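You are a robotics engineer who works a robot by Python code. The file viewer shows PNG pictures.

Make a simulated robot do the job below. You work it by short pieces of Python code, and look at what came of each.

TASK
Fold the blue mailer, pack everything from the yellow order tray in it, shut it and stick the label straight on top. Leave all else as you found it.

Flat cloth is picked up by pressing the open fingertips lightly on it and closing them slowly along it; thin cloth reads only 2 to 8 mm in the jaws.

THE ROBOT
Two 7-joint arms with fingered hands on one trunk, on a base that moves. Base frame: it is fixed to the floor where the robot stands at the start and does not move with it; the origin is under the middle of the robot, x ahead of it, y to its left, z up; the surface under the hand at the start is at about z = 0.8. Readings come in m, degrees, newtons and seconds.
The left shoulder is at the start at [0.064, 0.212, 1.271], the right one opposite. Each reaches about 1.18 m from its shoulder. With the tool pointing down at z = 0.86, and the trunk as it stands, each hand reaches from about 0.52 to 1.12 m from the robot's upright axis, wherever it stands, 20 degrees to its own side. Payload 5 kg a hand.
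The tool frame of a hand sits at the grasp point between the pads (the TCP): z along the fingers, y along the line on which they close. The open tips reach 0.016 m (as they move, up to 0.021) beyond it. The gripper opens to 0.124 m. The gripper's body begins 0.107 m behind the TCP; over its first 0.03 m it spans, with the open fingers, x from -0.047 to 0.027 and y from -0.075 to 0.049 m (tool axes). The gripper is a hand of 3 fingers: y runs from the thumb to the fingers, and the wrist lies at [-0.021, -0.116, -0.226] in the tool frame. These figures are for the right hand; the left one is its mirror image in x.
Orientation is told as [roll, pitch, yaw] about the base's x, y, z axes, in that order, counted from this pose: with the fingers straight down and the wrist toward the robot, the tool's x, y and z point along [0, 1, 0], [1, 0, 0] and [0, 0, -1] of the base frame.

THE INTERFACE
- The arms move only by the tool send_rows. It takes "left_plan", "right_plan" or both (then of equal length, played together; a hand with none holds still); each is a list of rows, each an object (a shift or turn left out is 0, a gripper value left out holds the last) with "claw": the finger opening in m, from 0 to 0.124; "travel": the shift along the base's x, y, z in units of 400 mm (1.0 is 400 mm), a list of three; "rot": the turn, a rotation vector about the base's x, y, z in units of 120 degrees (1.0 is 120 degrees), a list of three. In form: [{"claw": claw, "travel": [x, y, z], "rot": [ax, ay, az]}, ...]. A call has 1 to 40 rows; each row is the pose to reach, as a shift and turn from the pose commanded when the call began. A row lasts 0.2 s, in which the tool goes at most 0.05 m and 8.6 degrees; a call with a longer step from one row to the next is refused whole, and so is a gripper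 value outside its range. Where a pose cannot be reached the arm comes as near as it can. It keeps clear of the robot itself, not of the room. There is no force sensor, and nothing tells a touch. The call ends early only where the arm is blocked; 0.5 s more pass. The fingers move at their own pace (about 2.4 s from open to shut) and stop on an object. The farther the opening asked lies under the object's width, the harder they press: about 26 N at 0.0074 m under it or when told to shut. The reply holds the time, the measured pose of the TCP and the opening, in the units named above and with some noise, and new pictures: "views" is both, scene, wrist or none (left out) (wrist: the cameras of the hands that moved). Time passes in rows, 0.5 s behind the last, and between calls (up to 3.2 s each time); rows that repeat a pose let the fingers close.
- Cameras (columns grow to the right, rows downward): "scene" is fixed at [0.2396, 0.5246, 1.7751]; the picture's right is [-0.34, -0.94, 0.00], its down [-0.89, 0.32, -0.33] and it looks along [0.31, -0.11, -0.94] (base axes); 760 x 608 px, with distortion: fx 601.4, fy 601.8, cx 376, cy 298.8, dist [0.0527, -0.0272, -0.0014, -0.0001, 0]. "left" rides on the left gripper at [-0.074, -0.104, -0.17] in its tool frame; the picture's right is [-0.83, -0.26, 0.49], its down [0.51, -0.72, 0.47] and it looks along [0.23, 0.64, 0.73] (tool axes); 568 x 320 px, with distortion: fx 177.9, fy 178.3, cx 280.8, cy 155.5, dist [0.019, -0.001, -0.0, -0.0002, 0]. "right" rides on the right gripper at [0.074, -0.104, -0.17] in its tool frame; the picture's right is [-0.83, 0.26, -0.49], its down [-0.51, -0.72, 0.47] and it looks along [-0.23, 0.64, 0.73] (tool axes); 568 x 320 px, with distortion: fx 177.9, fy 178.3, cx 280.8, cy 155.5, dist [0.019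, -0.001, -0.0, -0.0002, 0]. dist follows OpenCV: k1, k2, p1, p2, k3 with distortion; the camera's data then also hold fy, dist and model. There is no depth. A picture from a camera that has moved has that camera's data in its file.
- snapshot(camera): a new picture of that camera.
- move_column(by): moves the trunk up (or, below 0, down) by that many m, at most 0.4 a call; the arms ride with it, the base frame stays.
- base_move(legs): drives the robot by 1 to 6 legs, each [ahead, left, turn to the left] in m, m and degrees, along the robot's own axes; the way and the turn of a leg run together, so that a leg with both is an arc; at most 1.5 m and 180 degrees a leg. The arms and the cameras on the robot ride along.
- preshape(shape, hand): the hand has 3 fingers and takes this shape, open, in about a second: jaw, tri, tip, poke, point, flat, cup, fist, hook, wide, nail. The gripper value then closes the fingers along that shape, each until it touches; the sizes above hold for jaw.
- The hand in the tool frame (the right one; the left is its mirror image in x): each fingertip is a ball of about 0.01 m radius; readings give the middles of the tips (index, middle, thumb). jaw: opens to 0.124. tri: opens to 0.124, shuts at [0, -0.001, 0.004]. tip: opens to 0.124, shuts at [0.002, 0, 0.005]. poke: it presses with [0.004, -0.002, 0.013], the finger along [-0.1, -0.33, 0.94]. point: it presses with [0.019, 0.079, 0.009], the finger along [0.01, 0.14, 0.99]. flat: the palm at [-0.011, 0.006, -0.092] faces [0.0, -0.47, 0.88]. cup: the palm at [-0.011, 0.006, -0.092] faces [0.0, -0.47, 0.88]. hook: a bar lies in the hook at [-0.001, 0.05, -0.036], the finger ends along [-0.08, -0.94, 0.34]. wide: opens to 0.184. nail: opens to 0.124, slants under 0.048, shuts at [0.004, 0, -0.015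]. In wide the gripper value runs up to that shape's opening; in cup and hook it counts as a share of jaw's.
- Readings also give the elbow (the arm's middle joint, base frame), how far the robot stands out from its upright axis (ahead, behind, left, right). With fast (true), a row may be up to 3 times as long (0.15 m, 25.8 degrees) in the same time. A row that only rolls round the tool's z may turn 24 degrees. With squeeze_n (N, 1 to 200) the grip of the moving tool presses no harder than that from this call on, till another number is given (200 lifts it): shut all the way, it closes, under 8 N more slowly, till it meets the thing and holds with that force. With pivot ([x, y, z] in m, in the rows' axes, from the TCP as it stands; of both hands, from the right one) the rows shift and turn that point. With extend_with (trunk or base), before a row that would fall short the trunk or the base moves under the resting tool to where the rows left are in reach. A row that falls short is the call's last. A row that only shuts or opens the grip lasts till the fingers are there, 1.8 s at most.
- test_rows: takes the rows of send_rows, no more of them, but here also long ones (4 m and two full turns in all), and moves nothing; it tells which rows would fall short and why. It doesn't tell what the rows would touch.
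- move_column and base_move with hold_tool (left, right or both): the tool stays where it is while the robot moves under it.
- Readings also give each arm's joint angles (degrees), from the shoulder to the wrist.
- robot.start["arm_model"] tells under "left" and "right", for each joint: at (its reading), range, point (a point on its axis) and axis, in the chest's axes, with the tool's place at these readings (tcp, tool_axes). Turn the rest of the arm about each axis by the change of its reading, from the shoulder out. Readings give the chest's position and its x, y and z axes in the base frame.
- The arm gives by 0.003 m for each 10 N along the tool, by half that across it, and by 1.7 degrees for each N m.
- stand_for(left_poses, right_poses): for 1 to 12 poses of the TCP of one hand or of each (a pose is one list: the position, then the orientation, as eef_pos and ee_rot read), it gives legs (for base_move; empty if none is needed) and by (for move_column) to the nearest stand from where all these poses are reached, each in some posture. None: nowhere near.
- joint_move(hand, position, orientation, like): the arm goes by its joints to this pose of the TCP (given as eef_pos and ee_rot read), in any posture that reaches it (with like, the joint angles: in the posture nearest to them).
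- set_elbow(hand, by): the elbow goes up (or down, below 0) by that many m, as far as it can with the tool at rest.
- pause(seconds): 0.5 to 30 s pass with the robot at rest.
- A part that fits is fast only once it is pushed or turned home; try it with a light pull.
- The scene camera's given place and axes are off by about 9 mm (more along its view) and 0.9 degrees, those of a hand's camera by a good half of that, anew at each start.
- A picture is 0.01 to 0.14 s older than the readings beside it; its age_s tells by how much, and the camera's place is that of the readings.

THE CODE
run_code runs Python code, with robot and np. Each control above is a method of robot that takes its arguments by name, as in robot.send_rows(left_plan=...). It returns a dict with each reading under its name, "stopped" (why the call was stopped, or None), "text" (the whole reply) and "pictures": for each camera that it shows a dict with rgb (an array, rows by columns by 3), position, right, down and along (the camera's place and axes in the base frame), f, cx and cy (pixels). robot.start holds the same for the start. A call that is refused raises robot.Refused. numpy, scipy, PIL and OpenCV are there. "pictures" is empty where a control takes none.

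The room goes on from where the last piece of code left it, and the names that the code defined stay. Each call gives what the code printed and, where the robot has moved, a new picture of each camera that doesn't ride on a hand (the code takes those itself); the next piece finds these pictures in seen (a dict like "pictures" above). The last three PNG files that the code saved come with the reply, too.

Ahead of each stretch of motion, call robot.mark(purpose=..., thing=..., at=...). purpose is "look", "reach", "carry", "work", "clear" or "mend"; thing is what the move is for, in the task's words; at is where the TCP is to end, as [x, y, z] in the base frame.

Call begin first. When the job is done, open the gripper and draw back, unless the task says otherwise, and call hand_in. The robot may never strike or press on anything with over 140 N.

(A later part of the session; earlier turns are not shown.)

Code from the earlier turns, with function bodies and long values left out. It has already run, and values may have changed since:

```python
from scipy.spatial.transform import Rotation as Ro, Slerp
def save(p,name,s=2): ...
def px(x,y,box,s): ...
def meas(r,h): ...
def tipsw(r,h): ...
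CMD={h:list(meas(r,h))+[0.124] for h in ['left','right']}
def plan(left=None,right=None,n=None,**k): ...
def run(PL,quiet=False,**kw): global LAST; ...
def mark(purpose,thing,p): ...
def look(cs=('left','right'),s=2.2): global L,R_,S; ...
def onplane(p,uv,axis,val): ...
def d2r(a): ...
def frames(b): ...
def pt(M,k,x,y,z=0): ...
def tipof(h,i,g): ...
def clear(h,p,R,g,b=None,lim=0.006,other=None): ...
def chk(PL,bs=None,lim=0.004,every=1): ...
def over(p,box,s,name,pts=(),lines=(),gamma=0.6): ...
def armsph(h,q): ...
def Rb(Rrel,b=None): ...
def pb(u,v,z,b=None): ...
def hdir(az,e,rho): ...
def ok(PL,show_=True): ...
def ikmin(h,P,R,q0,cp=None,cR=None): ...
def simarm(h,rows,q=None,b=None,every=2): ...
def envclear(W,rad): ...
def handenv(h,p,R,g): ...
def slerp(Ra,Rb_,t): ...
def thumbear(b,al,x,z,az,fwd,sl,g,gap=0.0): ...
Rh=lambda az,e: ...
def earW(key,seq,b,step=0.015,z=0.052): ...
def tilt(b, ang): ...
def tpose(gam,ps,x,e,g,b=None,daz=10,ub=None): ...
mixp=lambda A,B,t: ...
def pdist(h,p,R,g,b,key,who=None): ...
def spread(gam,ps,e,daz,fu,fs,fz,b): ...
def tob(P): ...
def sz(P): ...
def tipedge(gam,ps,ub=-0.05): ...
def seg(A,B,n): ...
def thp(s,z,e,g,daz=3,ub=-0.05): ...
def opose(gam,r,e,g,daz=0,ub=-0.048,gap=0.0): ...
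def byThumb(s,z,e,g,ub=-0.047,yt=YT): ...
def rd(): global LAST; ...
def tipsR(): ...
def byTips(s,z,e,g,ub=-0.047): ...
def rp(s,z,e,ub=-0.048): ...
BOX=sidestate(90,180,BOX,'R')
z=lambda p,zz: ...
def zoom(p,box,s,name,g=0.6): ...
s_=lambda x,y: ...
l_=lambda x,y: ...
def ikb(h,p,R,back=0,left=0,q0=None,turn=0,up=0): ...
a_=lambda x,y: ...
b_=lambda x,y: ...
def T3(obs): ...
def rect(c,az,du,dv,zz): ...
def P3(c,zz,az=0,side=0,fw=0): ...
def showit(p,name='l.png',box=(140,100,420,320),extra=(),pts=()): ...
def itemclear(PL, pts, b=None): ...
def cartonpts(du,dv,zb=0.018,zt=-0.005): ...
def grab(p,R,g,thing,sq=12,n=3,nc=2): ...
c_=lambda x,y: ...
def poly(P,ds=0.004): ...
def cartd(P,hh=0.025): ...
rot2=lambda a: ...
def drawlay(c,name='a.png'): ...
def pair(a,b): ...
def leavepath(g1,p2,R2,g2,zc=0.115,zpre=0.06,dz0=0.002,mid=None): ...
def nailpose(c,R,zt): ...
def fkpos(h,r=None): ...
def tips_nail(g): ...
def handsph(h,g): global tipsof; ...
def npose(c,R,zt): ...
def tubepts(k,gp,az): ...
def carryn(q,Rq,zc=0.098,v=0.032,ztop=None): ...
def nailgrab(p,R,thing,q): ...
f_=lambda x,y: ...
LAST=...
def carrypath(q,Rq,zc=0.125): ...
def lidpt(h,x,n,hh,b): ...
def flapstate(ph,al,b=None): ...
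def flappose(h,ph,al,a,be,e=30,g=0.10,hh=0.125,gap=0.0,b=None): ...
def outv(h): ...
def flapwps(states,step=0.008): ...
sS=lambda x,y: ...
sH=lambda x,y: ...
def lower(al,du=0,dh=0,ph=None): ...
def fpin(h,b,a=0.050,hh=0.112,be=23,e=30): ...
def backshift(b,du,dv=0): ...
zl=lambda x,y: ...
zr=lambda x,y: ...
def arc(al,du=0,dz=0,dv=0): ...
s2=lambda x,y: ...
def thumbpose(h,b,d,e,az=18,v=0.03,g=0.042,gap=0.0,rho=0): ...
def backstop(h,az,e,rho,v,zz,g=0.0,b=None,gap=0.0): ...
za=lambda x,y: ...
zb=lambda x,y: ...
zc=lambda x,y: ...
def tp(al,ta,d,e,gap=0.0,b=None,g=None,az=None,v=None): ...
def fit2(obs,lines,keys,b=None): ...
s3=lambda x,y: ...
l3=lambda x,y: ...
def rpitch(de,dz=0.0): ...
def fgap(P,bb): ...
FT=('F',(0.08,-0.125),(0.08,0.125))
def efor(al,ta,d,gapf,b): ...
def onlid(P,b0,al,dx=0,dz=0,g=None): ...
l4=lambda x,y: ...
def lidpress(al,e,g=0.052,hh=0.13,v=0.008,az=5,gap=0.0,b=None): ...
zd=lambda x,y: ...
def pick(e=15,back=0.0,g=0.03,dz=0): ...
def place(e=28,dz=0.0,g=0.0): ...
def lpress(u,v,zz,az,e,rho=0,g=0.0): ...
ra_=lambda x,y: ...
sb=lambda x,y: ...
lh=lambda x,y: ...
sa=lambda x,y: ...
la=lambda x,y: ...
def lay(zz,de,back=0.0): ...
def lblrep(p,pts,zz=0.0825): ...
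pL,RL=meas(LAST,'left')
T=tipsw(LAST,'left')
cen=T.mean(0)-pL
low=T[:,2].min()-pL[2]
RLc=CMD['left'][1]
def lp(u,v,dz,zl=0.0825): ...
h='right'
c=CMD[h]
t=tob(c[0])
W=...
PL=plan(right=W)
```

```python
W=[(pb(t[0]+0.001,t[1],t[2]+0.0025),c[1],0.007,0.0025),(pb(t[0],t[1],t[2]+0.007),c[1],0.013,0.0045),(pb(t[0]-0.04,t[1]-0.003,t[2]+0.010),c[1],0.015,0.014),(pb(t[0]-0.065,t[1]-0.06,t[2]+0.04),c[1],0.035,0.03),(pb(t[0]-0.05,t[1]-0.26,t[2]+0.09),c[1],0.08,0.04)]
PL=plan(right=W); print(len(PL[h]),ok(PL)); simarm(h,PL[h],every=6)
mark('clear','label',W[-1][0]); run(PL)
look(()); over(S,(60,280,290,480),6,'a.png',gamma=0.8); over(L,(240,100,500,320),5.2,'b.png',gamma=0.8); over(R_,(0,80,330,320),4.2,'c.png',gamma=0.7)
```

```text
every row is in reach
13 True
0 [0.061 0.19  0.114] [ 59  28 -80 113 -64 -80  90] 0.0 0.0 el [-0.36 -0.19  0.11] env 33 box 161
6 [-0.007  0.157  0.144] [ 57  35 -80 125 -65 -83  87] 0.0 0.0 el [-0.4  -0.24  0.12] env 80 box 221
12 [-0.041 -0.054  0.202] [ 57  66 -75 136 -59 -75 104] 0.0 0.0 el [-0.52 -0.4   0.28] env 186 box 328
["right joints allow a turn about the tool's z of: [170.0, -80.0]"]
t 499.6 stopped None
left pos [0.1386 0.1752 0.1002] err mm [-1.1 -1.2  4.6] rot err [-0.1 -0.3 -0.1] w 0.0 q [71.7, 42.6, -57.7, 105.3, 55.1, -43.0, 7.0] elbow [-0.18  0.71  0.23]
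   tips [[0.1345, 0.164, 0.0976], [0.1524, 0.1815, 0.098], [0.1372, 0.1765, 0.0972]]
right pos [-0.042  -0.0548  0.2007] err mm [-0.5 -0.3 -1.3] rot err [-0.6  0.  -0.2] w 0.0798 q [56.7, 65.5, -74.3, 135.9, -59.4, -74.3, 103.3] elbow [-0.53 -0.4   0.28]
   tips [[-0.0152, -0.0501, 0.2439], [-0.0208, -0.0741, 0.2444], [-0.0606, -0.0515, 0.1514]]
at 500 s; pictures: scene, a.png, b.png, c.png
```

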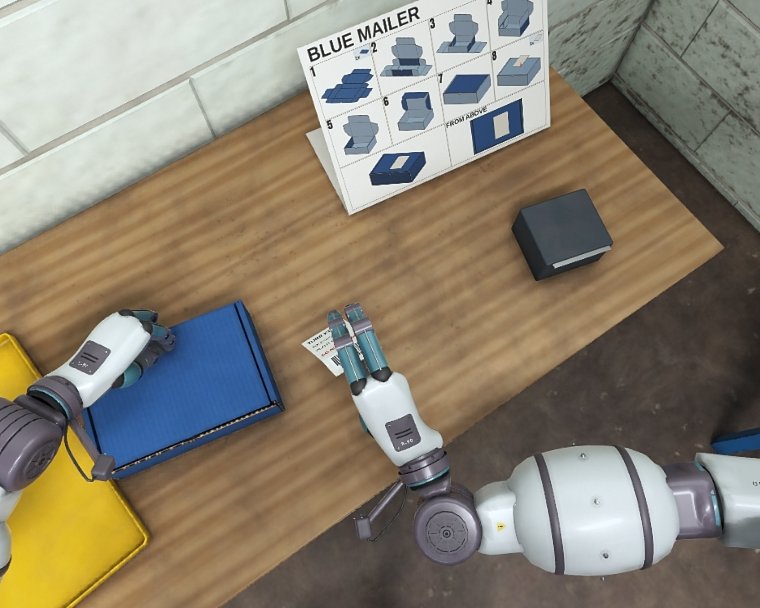

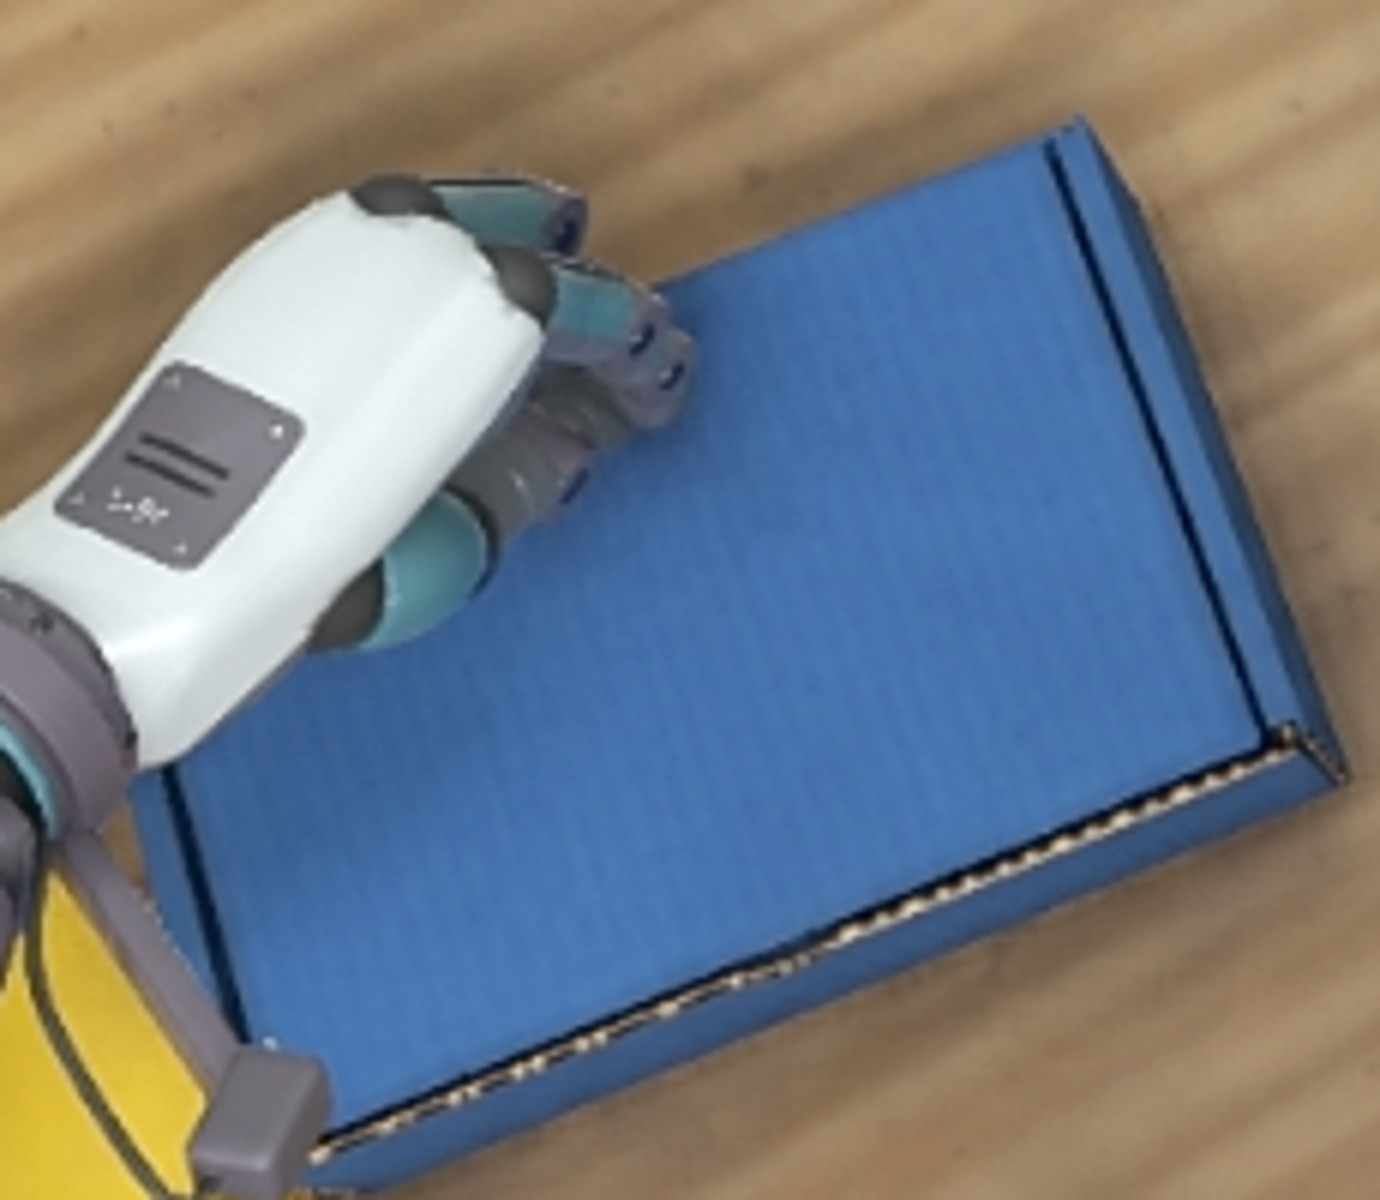

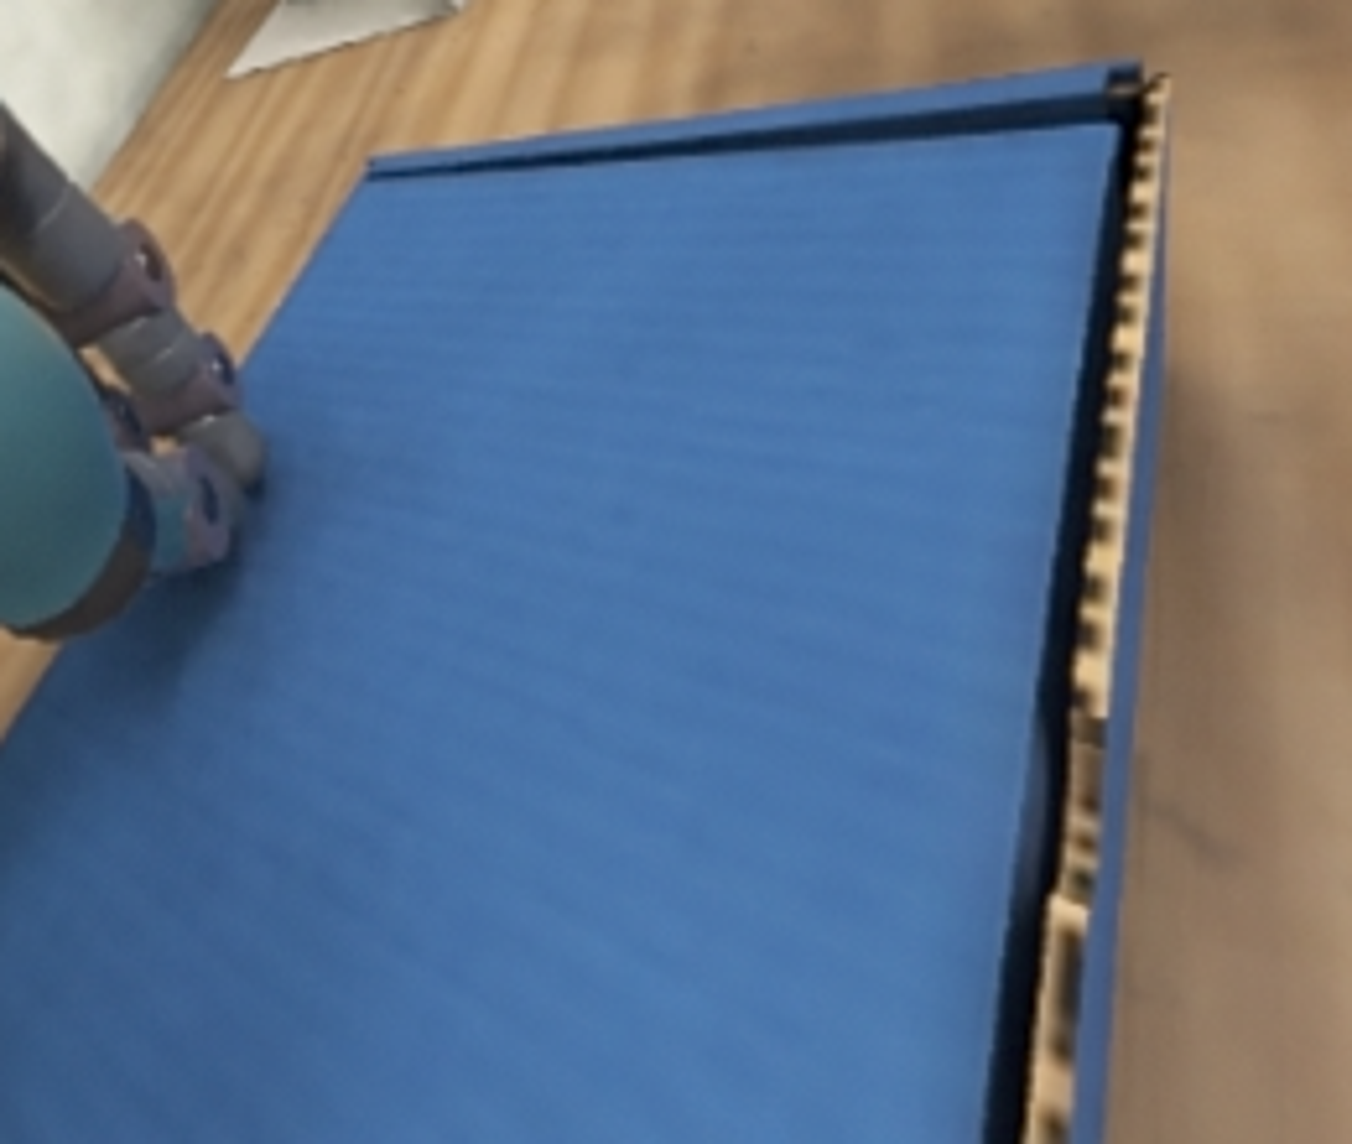

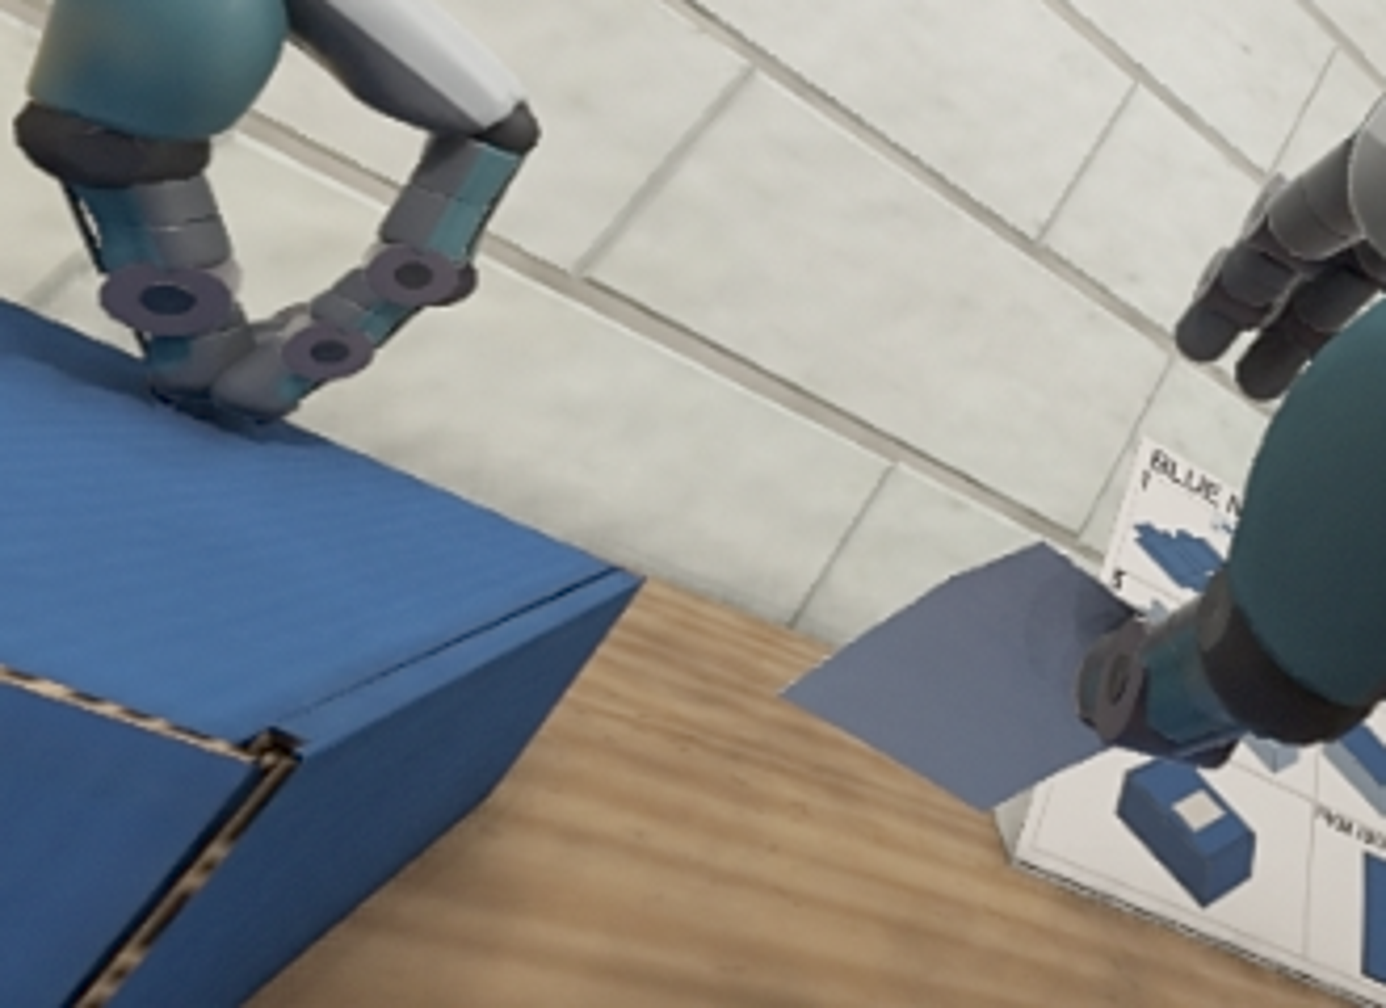

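```python
over(S,(280,280,420,420),10,'a.png',gamma=0.8,pts=tipsw(LAST,'right')); over(R_,(170,180,340,300),8,'c.png',gamma=0.55); save(L,'b.png',2.4)
```

```text
at 500 s; pictures: a.png, c.png, b.png
```

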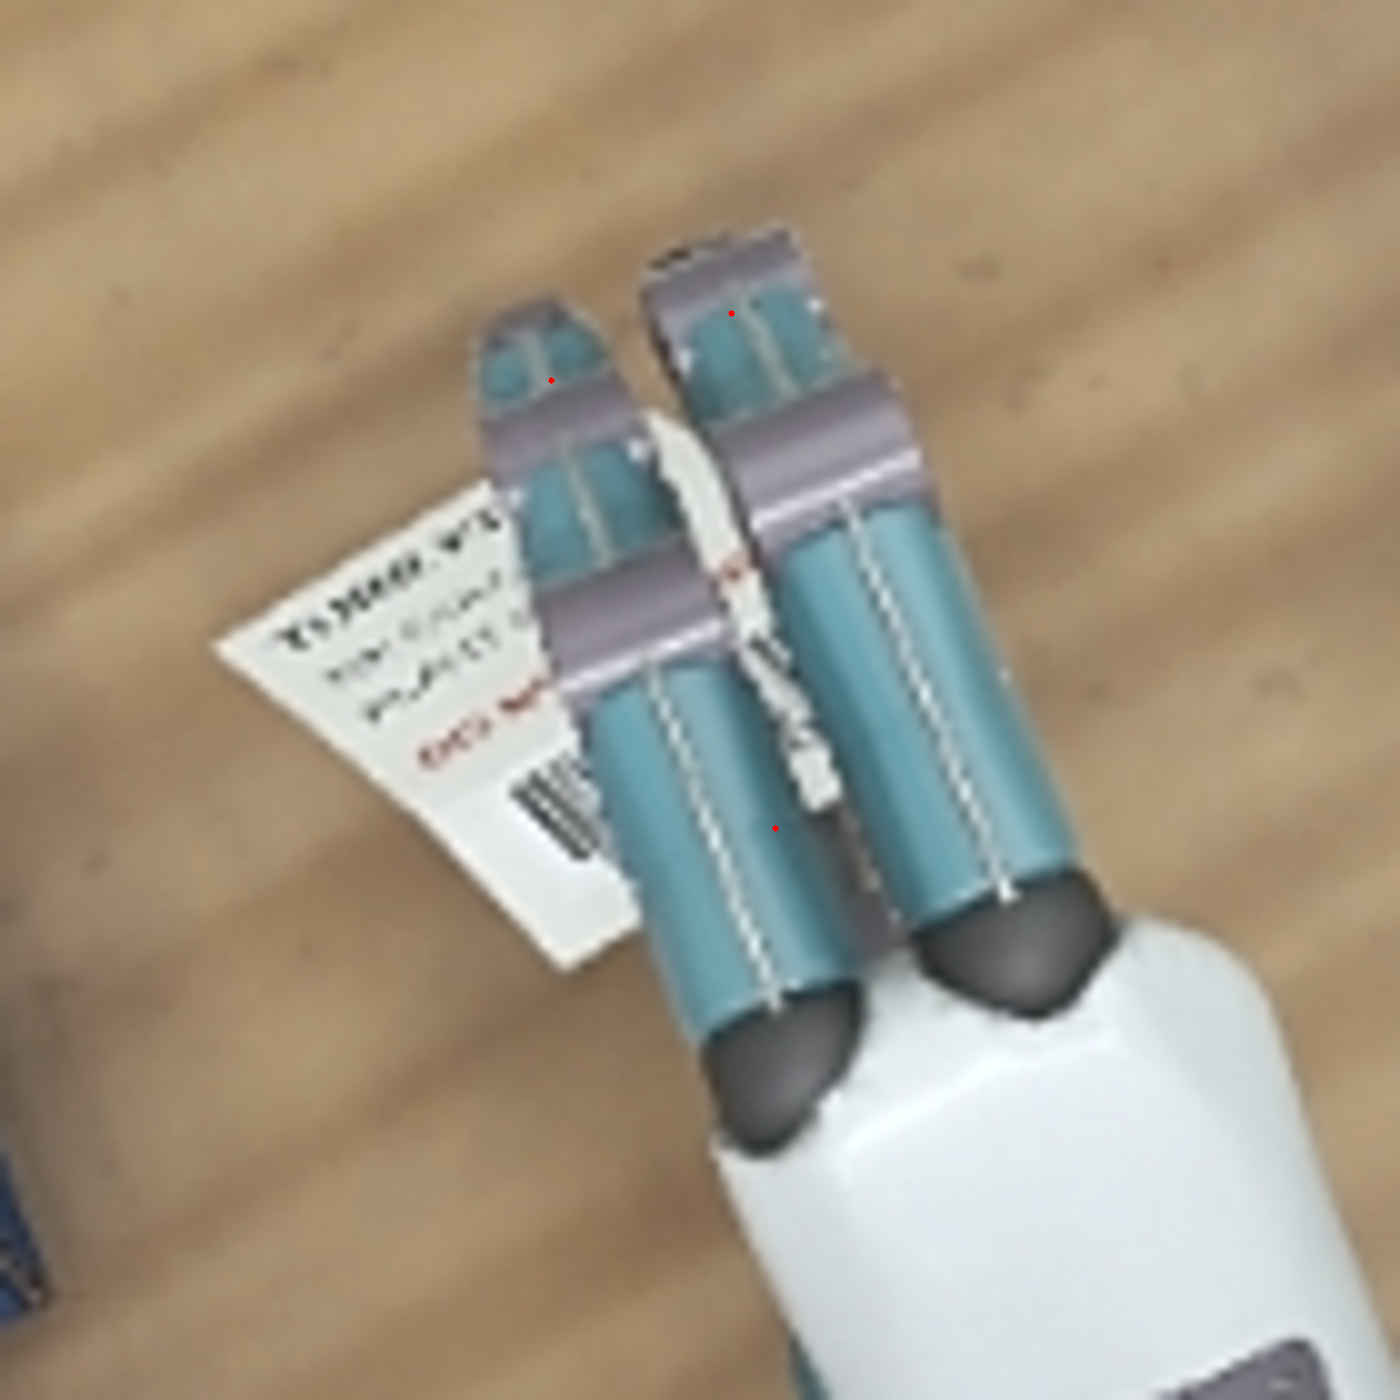

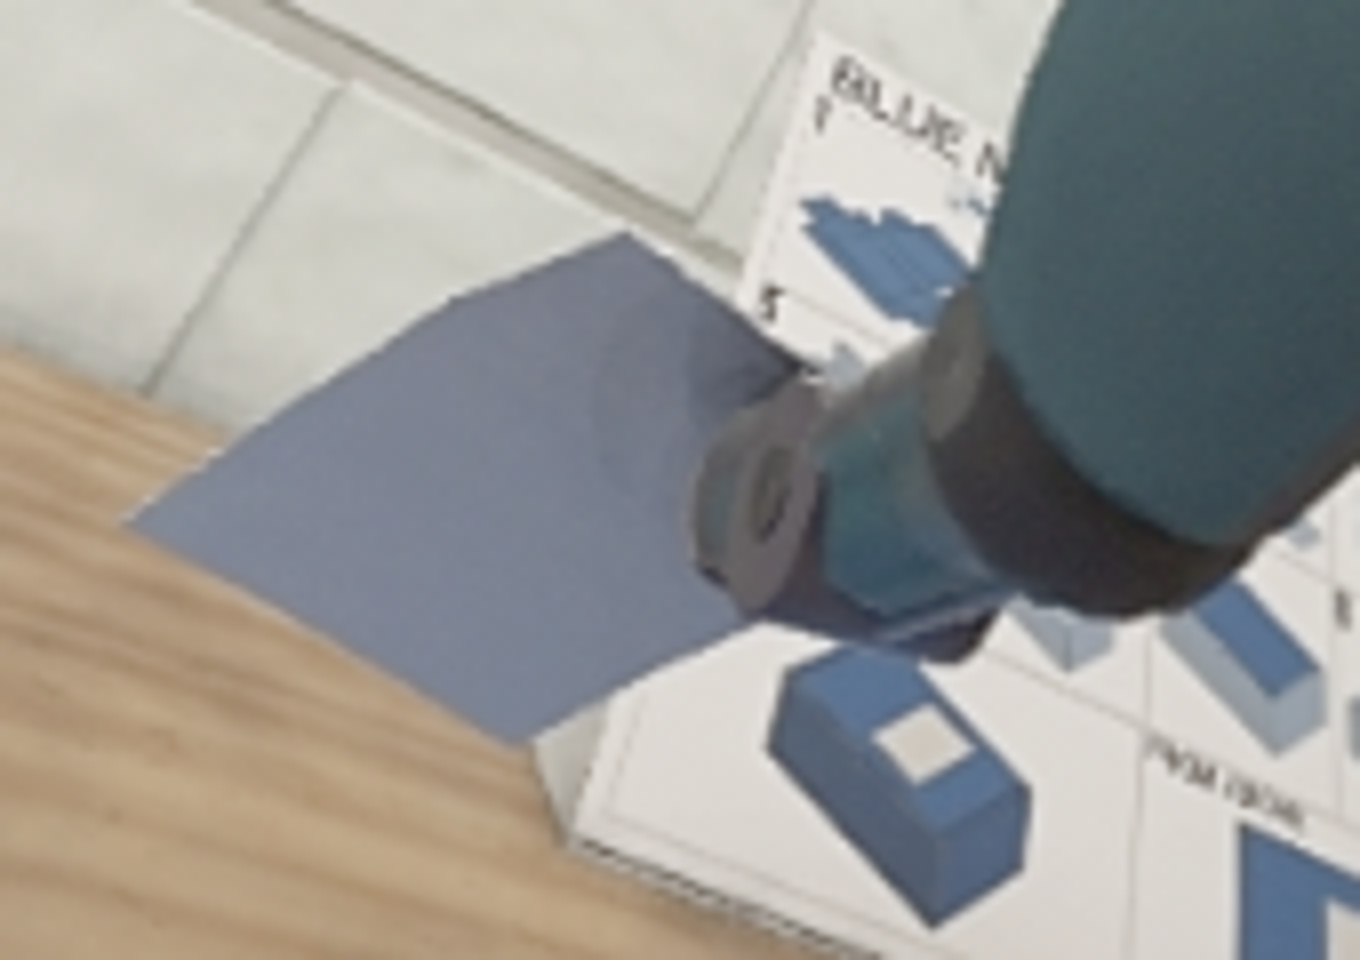

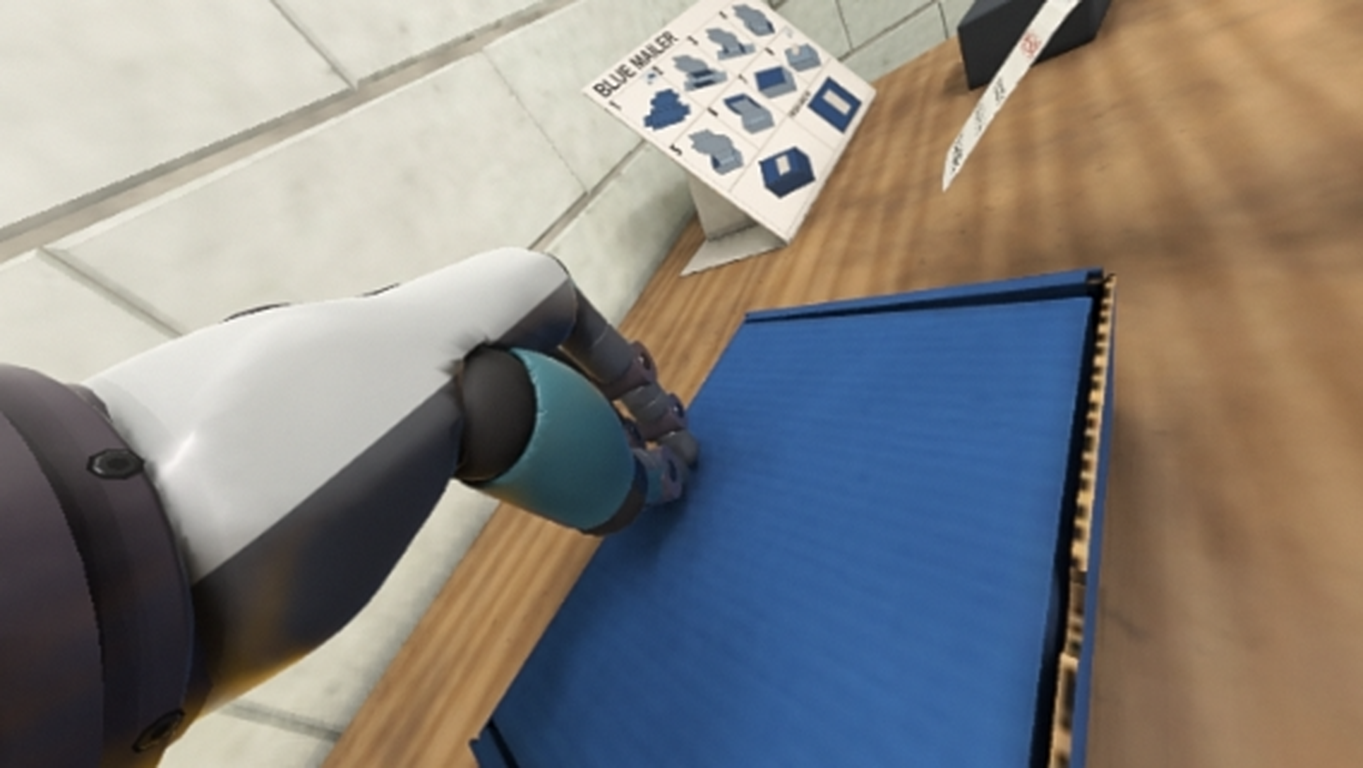

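```python
sa=lambda x,y:px(x,y,(280,280,420,420),10); rb=lambda x,y:px(x,y,(170,180,340,300),8); lb=lambda x,y:px(x,y,(0,0,568,320),2.4)
s6=lambda x,y:px(x,y,(60,280,290,480),6); rc=lambda x,y:px(x,y,(0,80,330,320),4.2)
obs=[(S,('oR',0.081,0.087),s6(1083,114)),(S,('oR',0.081,-0.087),s6(1297,724)),(S,('lid',0.171,-0.122),s6(1260,738)),(S,('lid',0,-0.122),s6(1043,143)),(S,('base',-0.087,-0.132),s6(1348,780)),
(L,('oR',0.081,0.087),lb(746,313)),(L,('oR',0.081,-0.087),lb(1101,268)),(L,('lid',0.171,-0.122),lb(1091,297)),(L,('oL',0.081,-0.087),lb(472,742)),(R_,('oR',0.081,0.087),rc(645,578)),(R_,('oR',0.081,-0.087),rc(300,752))]
lines=[(S,*FT,s6(450,1100)),(S,*FT,s6(1000,868)),(L,*FT,lb(1068,720))]
b=fit2(obs,lines,['u','v','yaw','lid'],BOX); BOX.update(b)
for nm_,o in [('FL',[(S,sa(210,648)),(R_,rb(122,522)),(L,lb(944,191))]),('FR',[(S,sa(655,408)),(R_,rb(522,748))]),('NL',[(S,sa(567,970)),(R_,rb(628,232))])]:
    X,res=T3(o); print(nm_,tob(X).round(4),res); globals()['X'+nm_]=X
TH=tipsw(LAST,'right')[2]; print('thumb',tob(TH).round(4))
w=XFL-XFR; l=XFL-XNL; print(np.linalg.norm(w),np.linalg.norm(l),np.degrees(np.arccos(w@l/np.linalg.norm(w)/np.linalg.norm(l))))
wb=tob(XFL)-tob(XFR); lb_=tob(XFL)-tob(XNL); print('yaw',np.degrees(np.arctan2(-wb[0],wb[1])),'roll',np.degrees(np.arcsin(wb[2]/np.linalg.norm(wb))),'axis az',np.degrees(np.arctan2(lb_[1],lb_[0])),'droop',np.degrees(np.arcsin(-lb_[2]/np.linalg.norm(lb_))))
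wn=w/np.linalg.norm(w); print('thumb from NL: across',(XNL-TH)@wn,' rest',tob(TH)-tob(XNL-wn*((XNL-TH)@wn)))
print(tob(pt(frames(BOX),'base',-0.087,0.132)), pt(frames(BOX),'base',-0.087,0.132))
```

```text
{'u': 0.0815, 'v': 0.1853, 'yaw': -10.5, 'lid': 92.2} res [1.7 1.9 1.5 1.9 0.9 1.5 0.1 2.2 3.7 2.4 5.4 0.1 0.7 1.9]
FL [-0.0246 -0.1954  0.1003] [[0.2, -0.4], [-0.9, 0.1], [0.3, -0.4]]
FR [-0.0138 -0.2706  0.0905] [[-0.6, 0.1], [0.6, 0.4]]
NL [-0.1077 -0.2235  0.171 ] [[-0.1, 0.0], [0.1, 0.1]]
thumb [-0.0966 -0.2587  0.1514]
0.07658883730675117 0.11264537274118278 86.56918681559854
yaw 8.218373137567427 roll 7.3514923386809565 axis az 18.676630894415037 droop 38.875735224664346
thumb from NL: across 0.03861578474928679  rest [ 0.00563958  0.00272246 -0.01463642]
[-0.087  0.132  0.001] [0.01992213 0.33089697 0.001     ]
at 500 s; pictures: none, as the robot has not moved
```

```python
vb=pb(0,1,0)-pb(0,0,0); ub=pb(1,0,0)-pb(0,0,0)
ln=l/np.linalg.norm(l); w2=wn-ln*(wn@ln)*0.5; w2/=np.linalg.norm(w2)
axr=np.cross(w2,vb); Qc=Ro.from_rotvec(axr/np.linalg.norm(axr)*np.arccos(w2@vb)).as_matrix(); print(np.degrees(Ro.from_matrix(Qc).as_rotvec()).round(1),(Qc@wn)@ub,(Qc@ln)@vb)
RC=Qc@CMD['right'][1]
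def rthumb(u,v,zz,g,de=0,R=None):
    R=Ro.from_rotvec(vb*d2r(de)).as_matrix()@(RC if R is None else R); return pb(u,v,zz)-R@tipof('right',2,g),R,g
def lp2(u,v,dz,az,e):
    R=Rb(hdir(az,e,0)); T=TLs@R.T; zl=0.0845+(u-0.06)*0.038
    p=pb(u,v,0)-T.mean(0); p[2]=zl+0.012-T[:,2].min()+dz; return p,R,0.0
TLs=np.array([[-0.0103,0.0048,0.0053],[0.0155,0.0026,0.0024],[0,-0.0045,0.003]])
for g,de in [(0.08,0),(0.124,-5),(0.124,-10)]:
    P=rthumb(-0.048,0,0.098,g,de); q,er,_,el=ikmin('right',P[0],P[1],LAST['right_joint angles']); A,ra=armsph('right',q); print('g',g,de,q.round(0),round(envclear(A,ra).min()*1000),clear('right',*P,BOX,0.01))
    C2,r2,n2=handsph('right',g); W2=C2@P[1].T+P[0]
    for az,e in [(-45,72),(-60,65),(-75,55),(-75,70),(-90,55)]:
        o=[]
        for u in [0.048,0.02,-0.005]:
            PLf=lp2(u,0,0,az,e); C,rad,nm=handsph('left',0.0); D=np.linalg.norm((C@PLf[1].T+PLf[0])[:,None]-W2[None],axis=2)-rad[:,None]-r2[None]; i,j=np.unravel_index(D.argmin(),D.shape); o.append((nm[i],n2[j],round(D.min()*1000)))
        print('  ',az,e,ikmin('left',PLf[0],PLf[1],LAST['left_joint angles'])[0].round(0),o)
```

```text
[-8.3  1.5 -9.5] 0.02276154212475984 0.02996186940161795
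g 0.08 0 [ 60.  23. -79. 114. -64. -89.  75.] 49 {'F': ('thumb', 6), 'lid': ('thumb', 8)}
   -45 72 [ 66.  46. -56. 115.  48. -45.  15.] [('thumb', 'index', -1), ('palm', 'index', -16), ('palm', 'index', -28)]
   -60 65 [ 67.  49. -56. 110.  77. -34. -18.] [('palm', 'index', 6), ('palm', 'index', -15), ('palm', 'index', -24)]
   -75 55 [ 53.  37. -33. 100. 101. -53. -56.] [('palm', 'index', 12), ('index', 'index', -13), ('palm', 'index', -17)]
   -75 70 [ 66.  42. -49. 102.  91. -53. -41.] [('palm', 'index', 14), ('palm', 'index', -8), ('palm', 'index', -25)]
   -90 55 [ 57.  31. -31.  90. 107. -71. -68.] [('palm', 'index', 19), ('index', 'index', -8), ('index', 'index', -19)]
g 0.124 -5 [ 61.  23. -79. 113. -68. -89.  76.] 48 {'lid': ('thumb', 8)}
   -45 72 [ 66.  46. -56. 115.  48. -45.  15.] [('palm', 'index', -12), ('palm', 'index', -15), ('palm', 'index', -18)]
   -60 65 [ 67.  49. -56. 110.  77. -34. -18.] [('palm', 'index', 5), ('palm', 'index', 0), ('palm', 'index', -2)]
   -75 55 [ 53.  37. -33. 100. 101. -53. -56.] [('palm', 'index', 20), ('palm', 'index', 11), ('palm', 'index', 11)]
   -75 70 [ 66.  42. -49. 102.  91. -53. -41.] [('palm', 'index', 9), ('palm', 'index', -2), ('heel', 'index', -5)]
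   -90 55 [ 57.  31. -31.  90. 107. -71. -68.] [('palm', 'index', 25), ('palm', 'index', 13), ('palm', 'index', 12)]
g 0.124 -10 [ 60.  23. -80. 111. -75. -88.  79.] 34 {'lid': ('thumb', 8)}
   -45 72 [ 66.  46. -56. 115.  48. -45.  15.] [('palm', 'index', -6), ('palm', 'index', -12), ('palm', 'index', -17)]
   -60 65 [ 67.  49. -56. 110.  77. -34. -18.] [('palm', 'index', 13), ('palm', 'index', 5), ('palm', 'index', 1)]
   -75 55 [ 53.  37. -33. 100. 101. -53. -56.] [('palm', 'index', 30), ('palm', 'index', 17), ('palm', 'index', 14)]
   -75 70 [ 66.  42. -49. 102.  91. -53. -41.] [('palm', 'index', 20), ('palm', 'index', 4), ('palm', 'index', -1)]
   -90 55 [ 57.  31. -31.  90. 107. -71. -68.] [('palm', 'index', 37), ('palm', 'index', 20), ('index', 'thumb', 12)]
at 500 s; pictures: none, as the robot has not moved
```

```python
for g in [0.02,0.03]:
    P=rthumb(-0.048,0,0.098,g,2); C2,r2,n2=handsph('right',g); W2=C2@P[1].T+P[0]; print(g,clear('right',*P,BOX,0.01),handenv('right',*P))
    for az,e in [(-45,72),(-60,65),(-75,60),(-90,55)]:
        o=[]
        for u in [0.048,0.03,0.015]:
            PLf=lp2(u,0,0,az,e); C,rad,nm=handsph('left',0.0); D=np.linalg.norm((C@PLf[1].T+PLf[0])[:,None]-W2[None],axis=2)-rad[:,None]-r2[None]; i,j=np.unravel_index(D.argmin(),D.shape); o.append((nm[i],n2[j],round(D.min()*1000)))
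        print('  ',az,e,o)
q=LAST['right_joint angles']
for e in [24,40,55,70,85,100,108]:
    P=rthumb(-0.05,0,0.10,0.03,0,Rb(hdir(0,e,0))); q,er,err,el=ikmin('right',P[0],P[1],q); A,ra=armsph('right',q); print(e,q.round(0),round(er,4),round(err,1),el.round(2),round(envclear(A,ra).min()*1000),[tob(P[0]+P[1]@tipof('right',i,0.03)).round(3).tolist() for i in range(2)])
```

```text
0.02 {'F': ('thumb', -1), 'lid': ('thumb', 3), 'tuck': ('thumb', 3)} ('cam', 25)
   -45 72 [('thumb', 'index', 16), ('thumb', 'index', 4), ('thumb', 'index', -3)]
   -60 65 [('thumb', 'index', 32), ('thumb', 'index', 19), ('thumb', 'index', 11)]
   -75 60 [('thumb', 'index', 47), ('index', 'index', 31), ('index', 'middle', 16)]
   -90 55 [('index', 'index', 45), ('index', 'index', 28), ('index', 'index', 14)]
0.03 {'F': ('thumb', 0), 'lid': ('thumb', 4), 'tuck': ('thumb', 4)} ('cam', 30)
   -45 72 [('thumb', 'index', 11), ('thumb', 'index', 1), ('thumb', 'index', -4)]
   -60 65 [('thumb', 'index', 28), ('thumb', 'index', 18), ('thumb', 'index', 13)]
   -75 60 [('index', 'index', 43), ('index', 'index', 26), ('index', 'index', 12)]
   -90 55 [('index', 'index', 41), ('index', 'index', 23), ('index', 'index', 8)]
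24 [ 58.  28. -80. 116. -64. -82.  88.] 0.0 0.0 [-0.37 -0.2   0.11] 45 [[-0.028, 0.009, 0.146], [-0.028, -0.016, 0.145]]
40 [ 60.  28. -75. 121. -43. -84.  79.] 0.0 0.0 [-0.36 -0.2   0.12] 85 [[-0.016, 0.009, 0.138], [-0.016, -0.016, 0.138]]
55 [ 63.  27. -70. 123. -23. -88.  72.] 0.0 0.0 [-0.33 -0.19  0.13] 119 [[-0.008, 0.009, 0.128], [-0.008, -0.016, 0.127]]
70 [ 65.  24. -63. 121.  -4. -93.  66.] 0.0 0.0 [-0.31 -0.18  0.14] 113 [[-0.002, 0.009, 0.116], [-0.002, -0.016, 0.116]]
85 [ 68.  22. -57. 116.  12. -98.  62.] 0.0 0.0 [-0.29 -0.16  0.15] 109 [[0.0, 0.009, 0.103], [0.0, -0.016, 0.103]]
100 [  69.   18.  -52.  108.   26. -104.   57.] 0.0 0.0 [-0.27 -0.14  0.16] 108 [[-0.001, 0.009, 0.09], [-0.001, -0.016, 0.089]]
108 [  70.   16.  -50.  103.   32. -107.   56.] 0.0 0.0 [-0.26 -0.12  0.16] 109 [[-0.002, 0.009, 0.083], [-0.003, -0.016, 0.083]]
at 500 s; pictures: none, as the robot has not moved
```

```python
h='right'; c=CMD[h]; th=tob(TH)
def rth(u,v,zz,g,R): return pb(u,v,zz)-R@tipof('right',2,g),R,g
WR_=[rth(-0.08,-0.22,0.172,0.065,slerp(c[1],RC,0.25))+(0.02,),rth(-0.04,-0.08,0.172,0.035,slerp(c[1],RC,0.85))+(0.025,),rth(-0.027,0.0,0.157,0.03,RC)+(0.018,)]
cl=CMD['left']; PW=lp2(0.052,0.06,0.085,-68,62)
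WLf=[(cl[0]+[0,0.003,0.03],cl[1],0.0,0.015),PW+(0.025,)]
PL=plan(right=WR_); n=len(PL[h]); pl=plan(left=WLf)['left']; PL['left']=pl+[pl[-1]]*(n-len(pl)); print(n,len(pl),ok(PL)); chk(PL,lim=0.01); simarm(h,PL[h],every=6); simarm('left',pl,every=3)
```

```text
every row is in reach
13 6 True
0 [-0.033 -0.038  0.207] [ 58  62 -74 136 -58 -76  99] 0.0 0.0 el [-0.51 -0.39  0.27] env 180 box 298
6 [0.025 0.087 0.201] [ 62  39 -76 128 -57 -86  78] 0.0 0.0 el [-0.39 -0.27  0.16] env 113 box 194
12 [0.063 0.191 0.181] [ 63  23 -78 116 -60 -90  72] 0.0 0.0 el [-0.33 -0.16  0.12] env 75 box 140
0 [0.14  0.178 0.109] [ 72  43 -57 106  56 -44   7] 0.0 0.0 el [-0.18  0.71  0.24] env 139 box 152
3 [0.14  0.206 0.154] [ 73  47 -54 104  80 -41 -16] 0.0 0.0 el [-0.19  0.74  0.26] env 161 box 198
5 [0.141 0.237 0.186] [ 70  47 -46  99 102 -48 -43] 0.0 0.0 el [-0.2   0.74  0.25] env 153 box 229
at 500 s; pictures: scene
```

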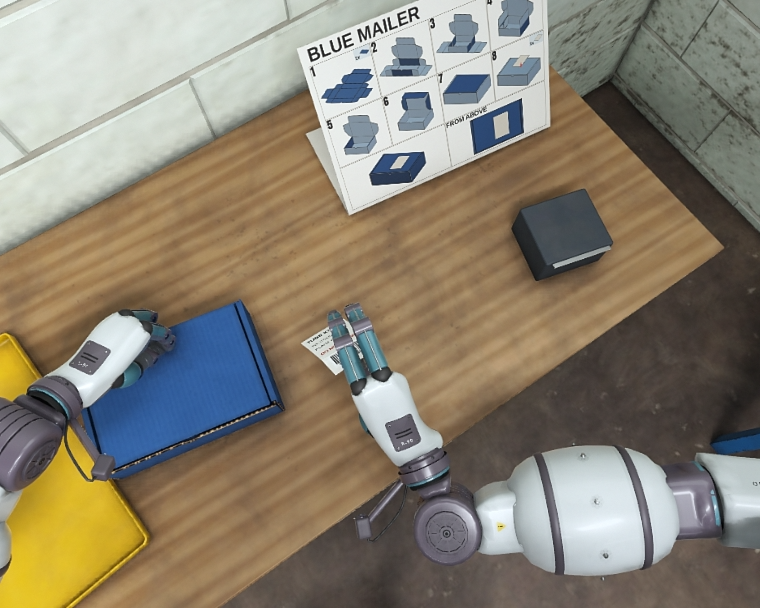

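```python
mark('mend','label',WR_[-1][0]); run(PL)
look(()); over(R_,(130,120,380,320),5.2,'c.png',gamma=0.6); over(S,(60,280,300,490),5.8,'a.png',gamma=0.8); over(L,(240,60,540,320),4.6,'b.png',gamma=0.8)
```

```text
["left joints allow a turn about the tool's z of: [150.0, -180.0]", "right joints allow a turn about the tool's z of: [150.0, -300.0]"]
t 503.8 stopped None
left pos [0.1408 0.239  0.1853] err mm [-0.5  2.  -0.7] rot err [-0.3 -0.2 -0. ] w 0.0 q [73.4, 49.4, -50.3, 99.7, 105.5, -44.9, -44.1] elbow [-0.2   0.75  0.27]
   tips [[0.1328, 0.2298, 0.1839], [0.156, 0.2393, 0.1835], [0.1401, 0.2402, 0.182]]
right pos [0.0634 0.1914 0.18  ] err mm [ 0.3  0.3 -1.3] rot err [-0.2 -0.   0.2] w 0.0263 q [63.9, 23.5, -78.8, 116.4, -60.1, -90.2, 72.0] elbow [-0.32 -0.16  0.12]
   tips [[0.0804, 0.1972, 0.1995], [0.0727, 0.1755, 0.2019], [0.0557, 0.1892, 0.1532]]
at 504 s; pictures: scene, c.png, a.png, b.png
```

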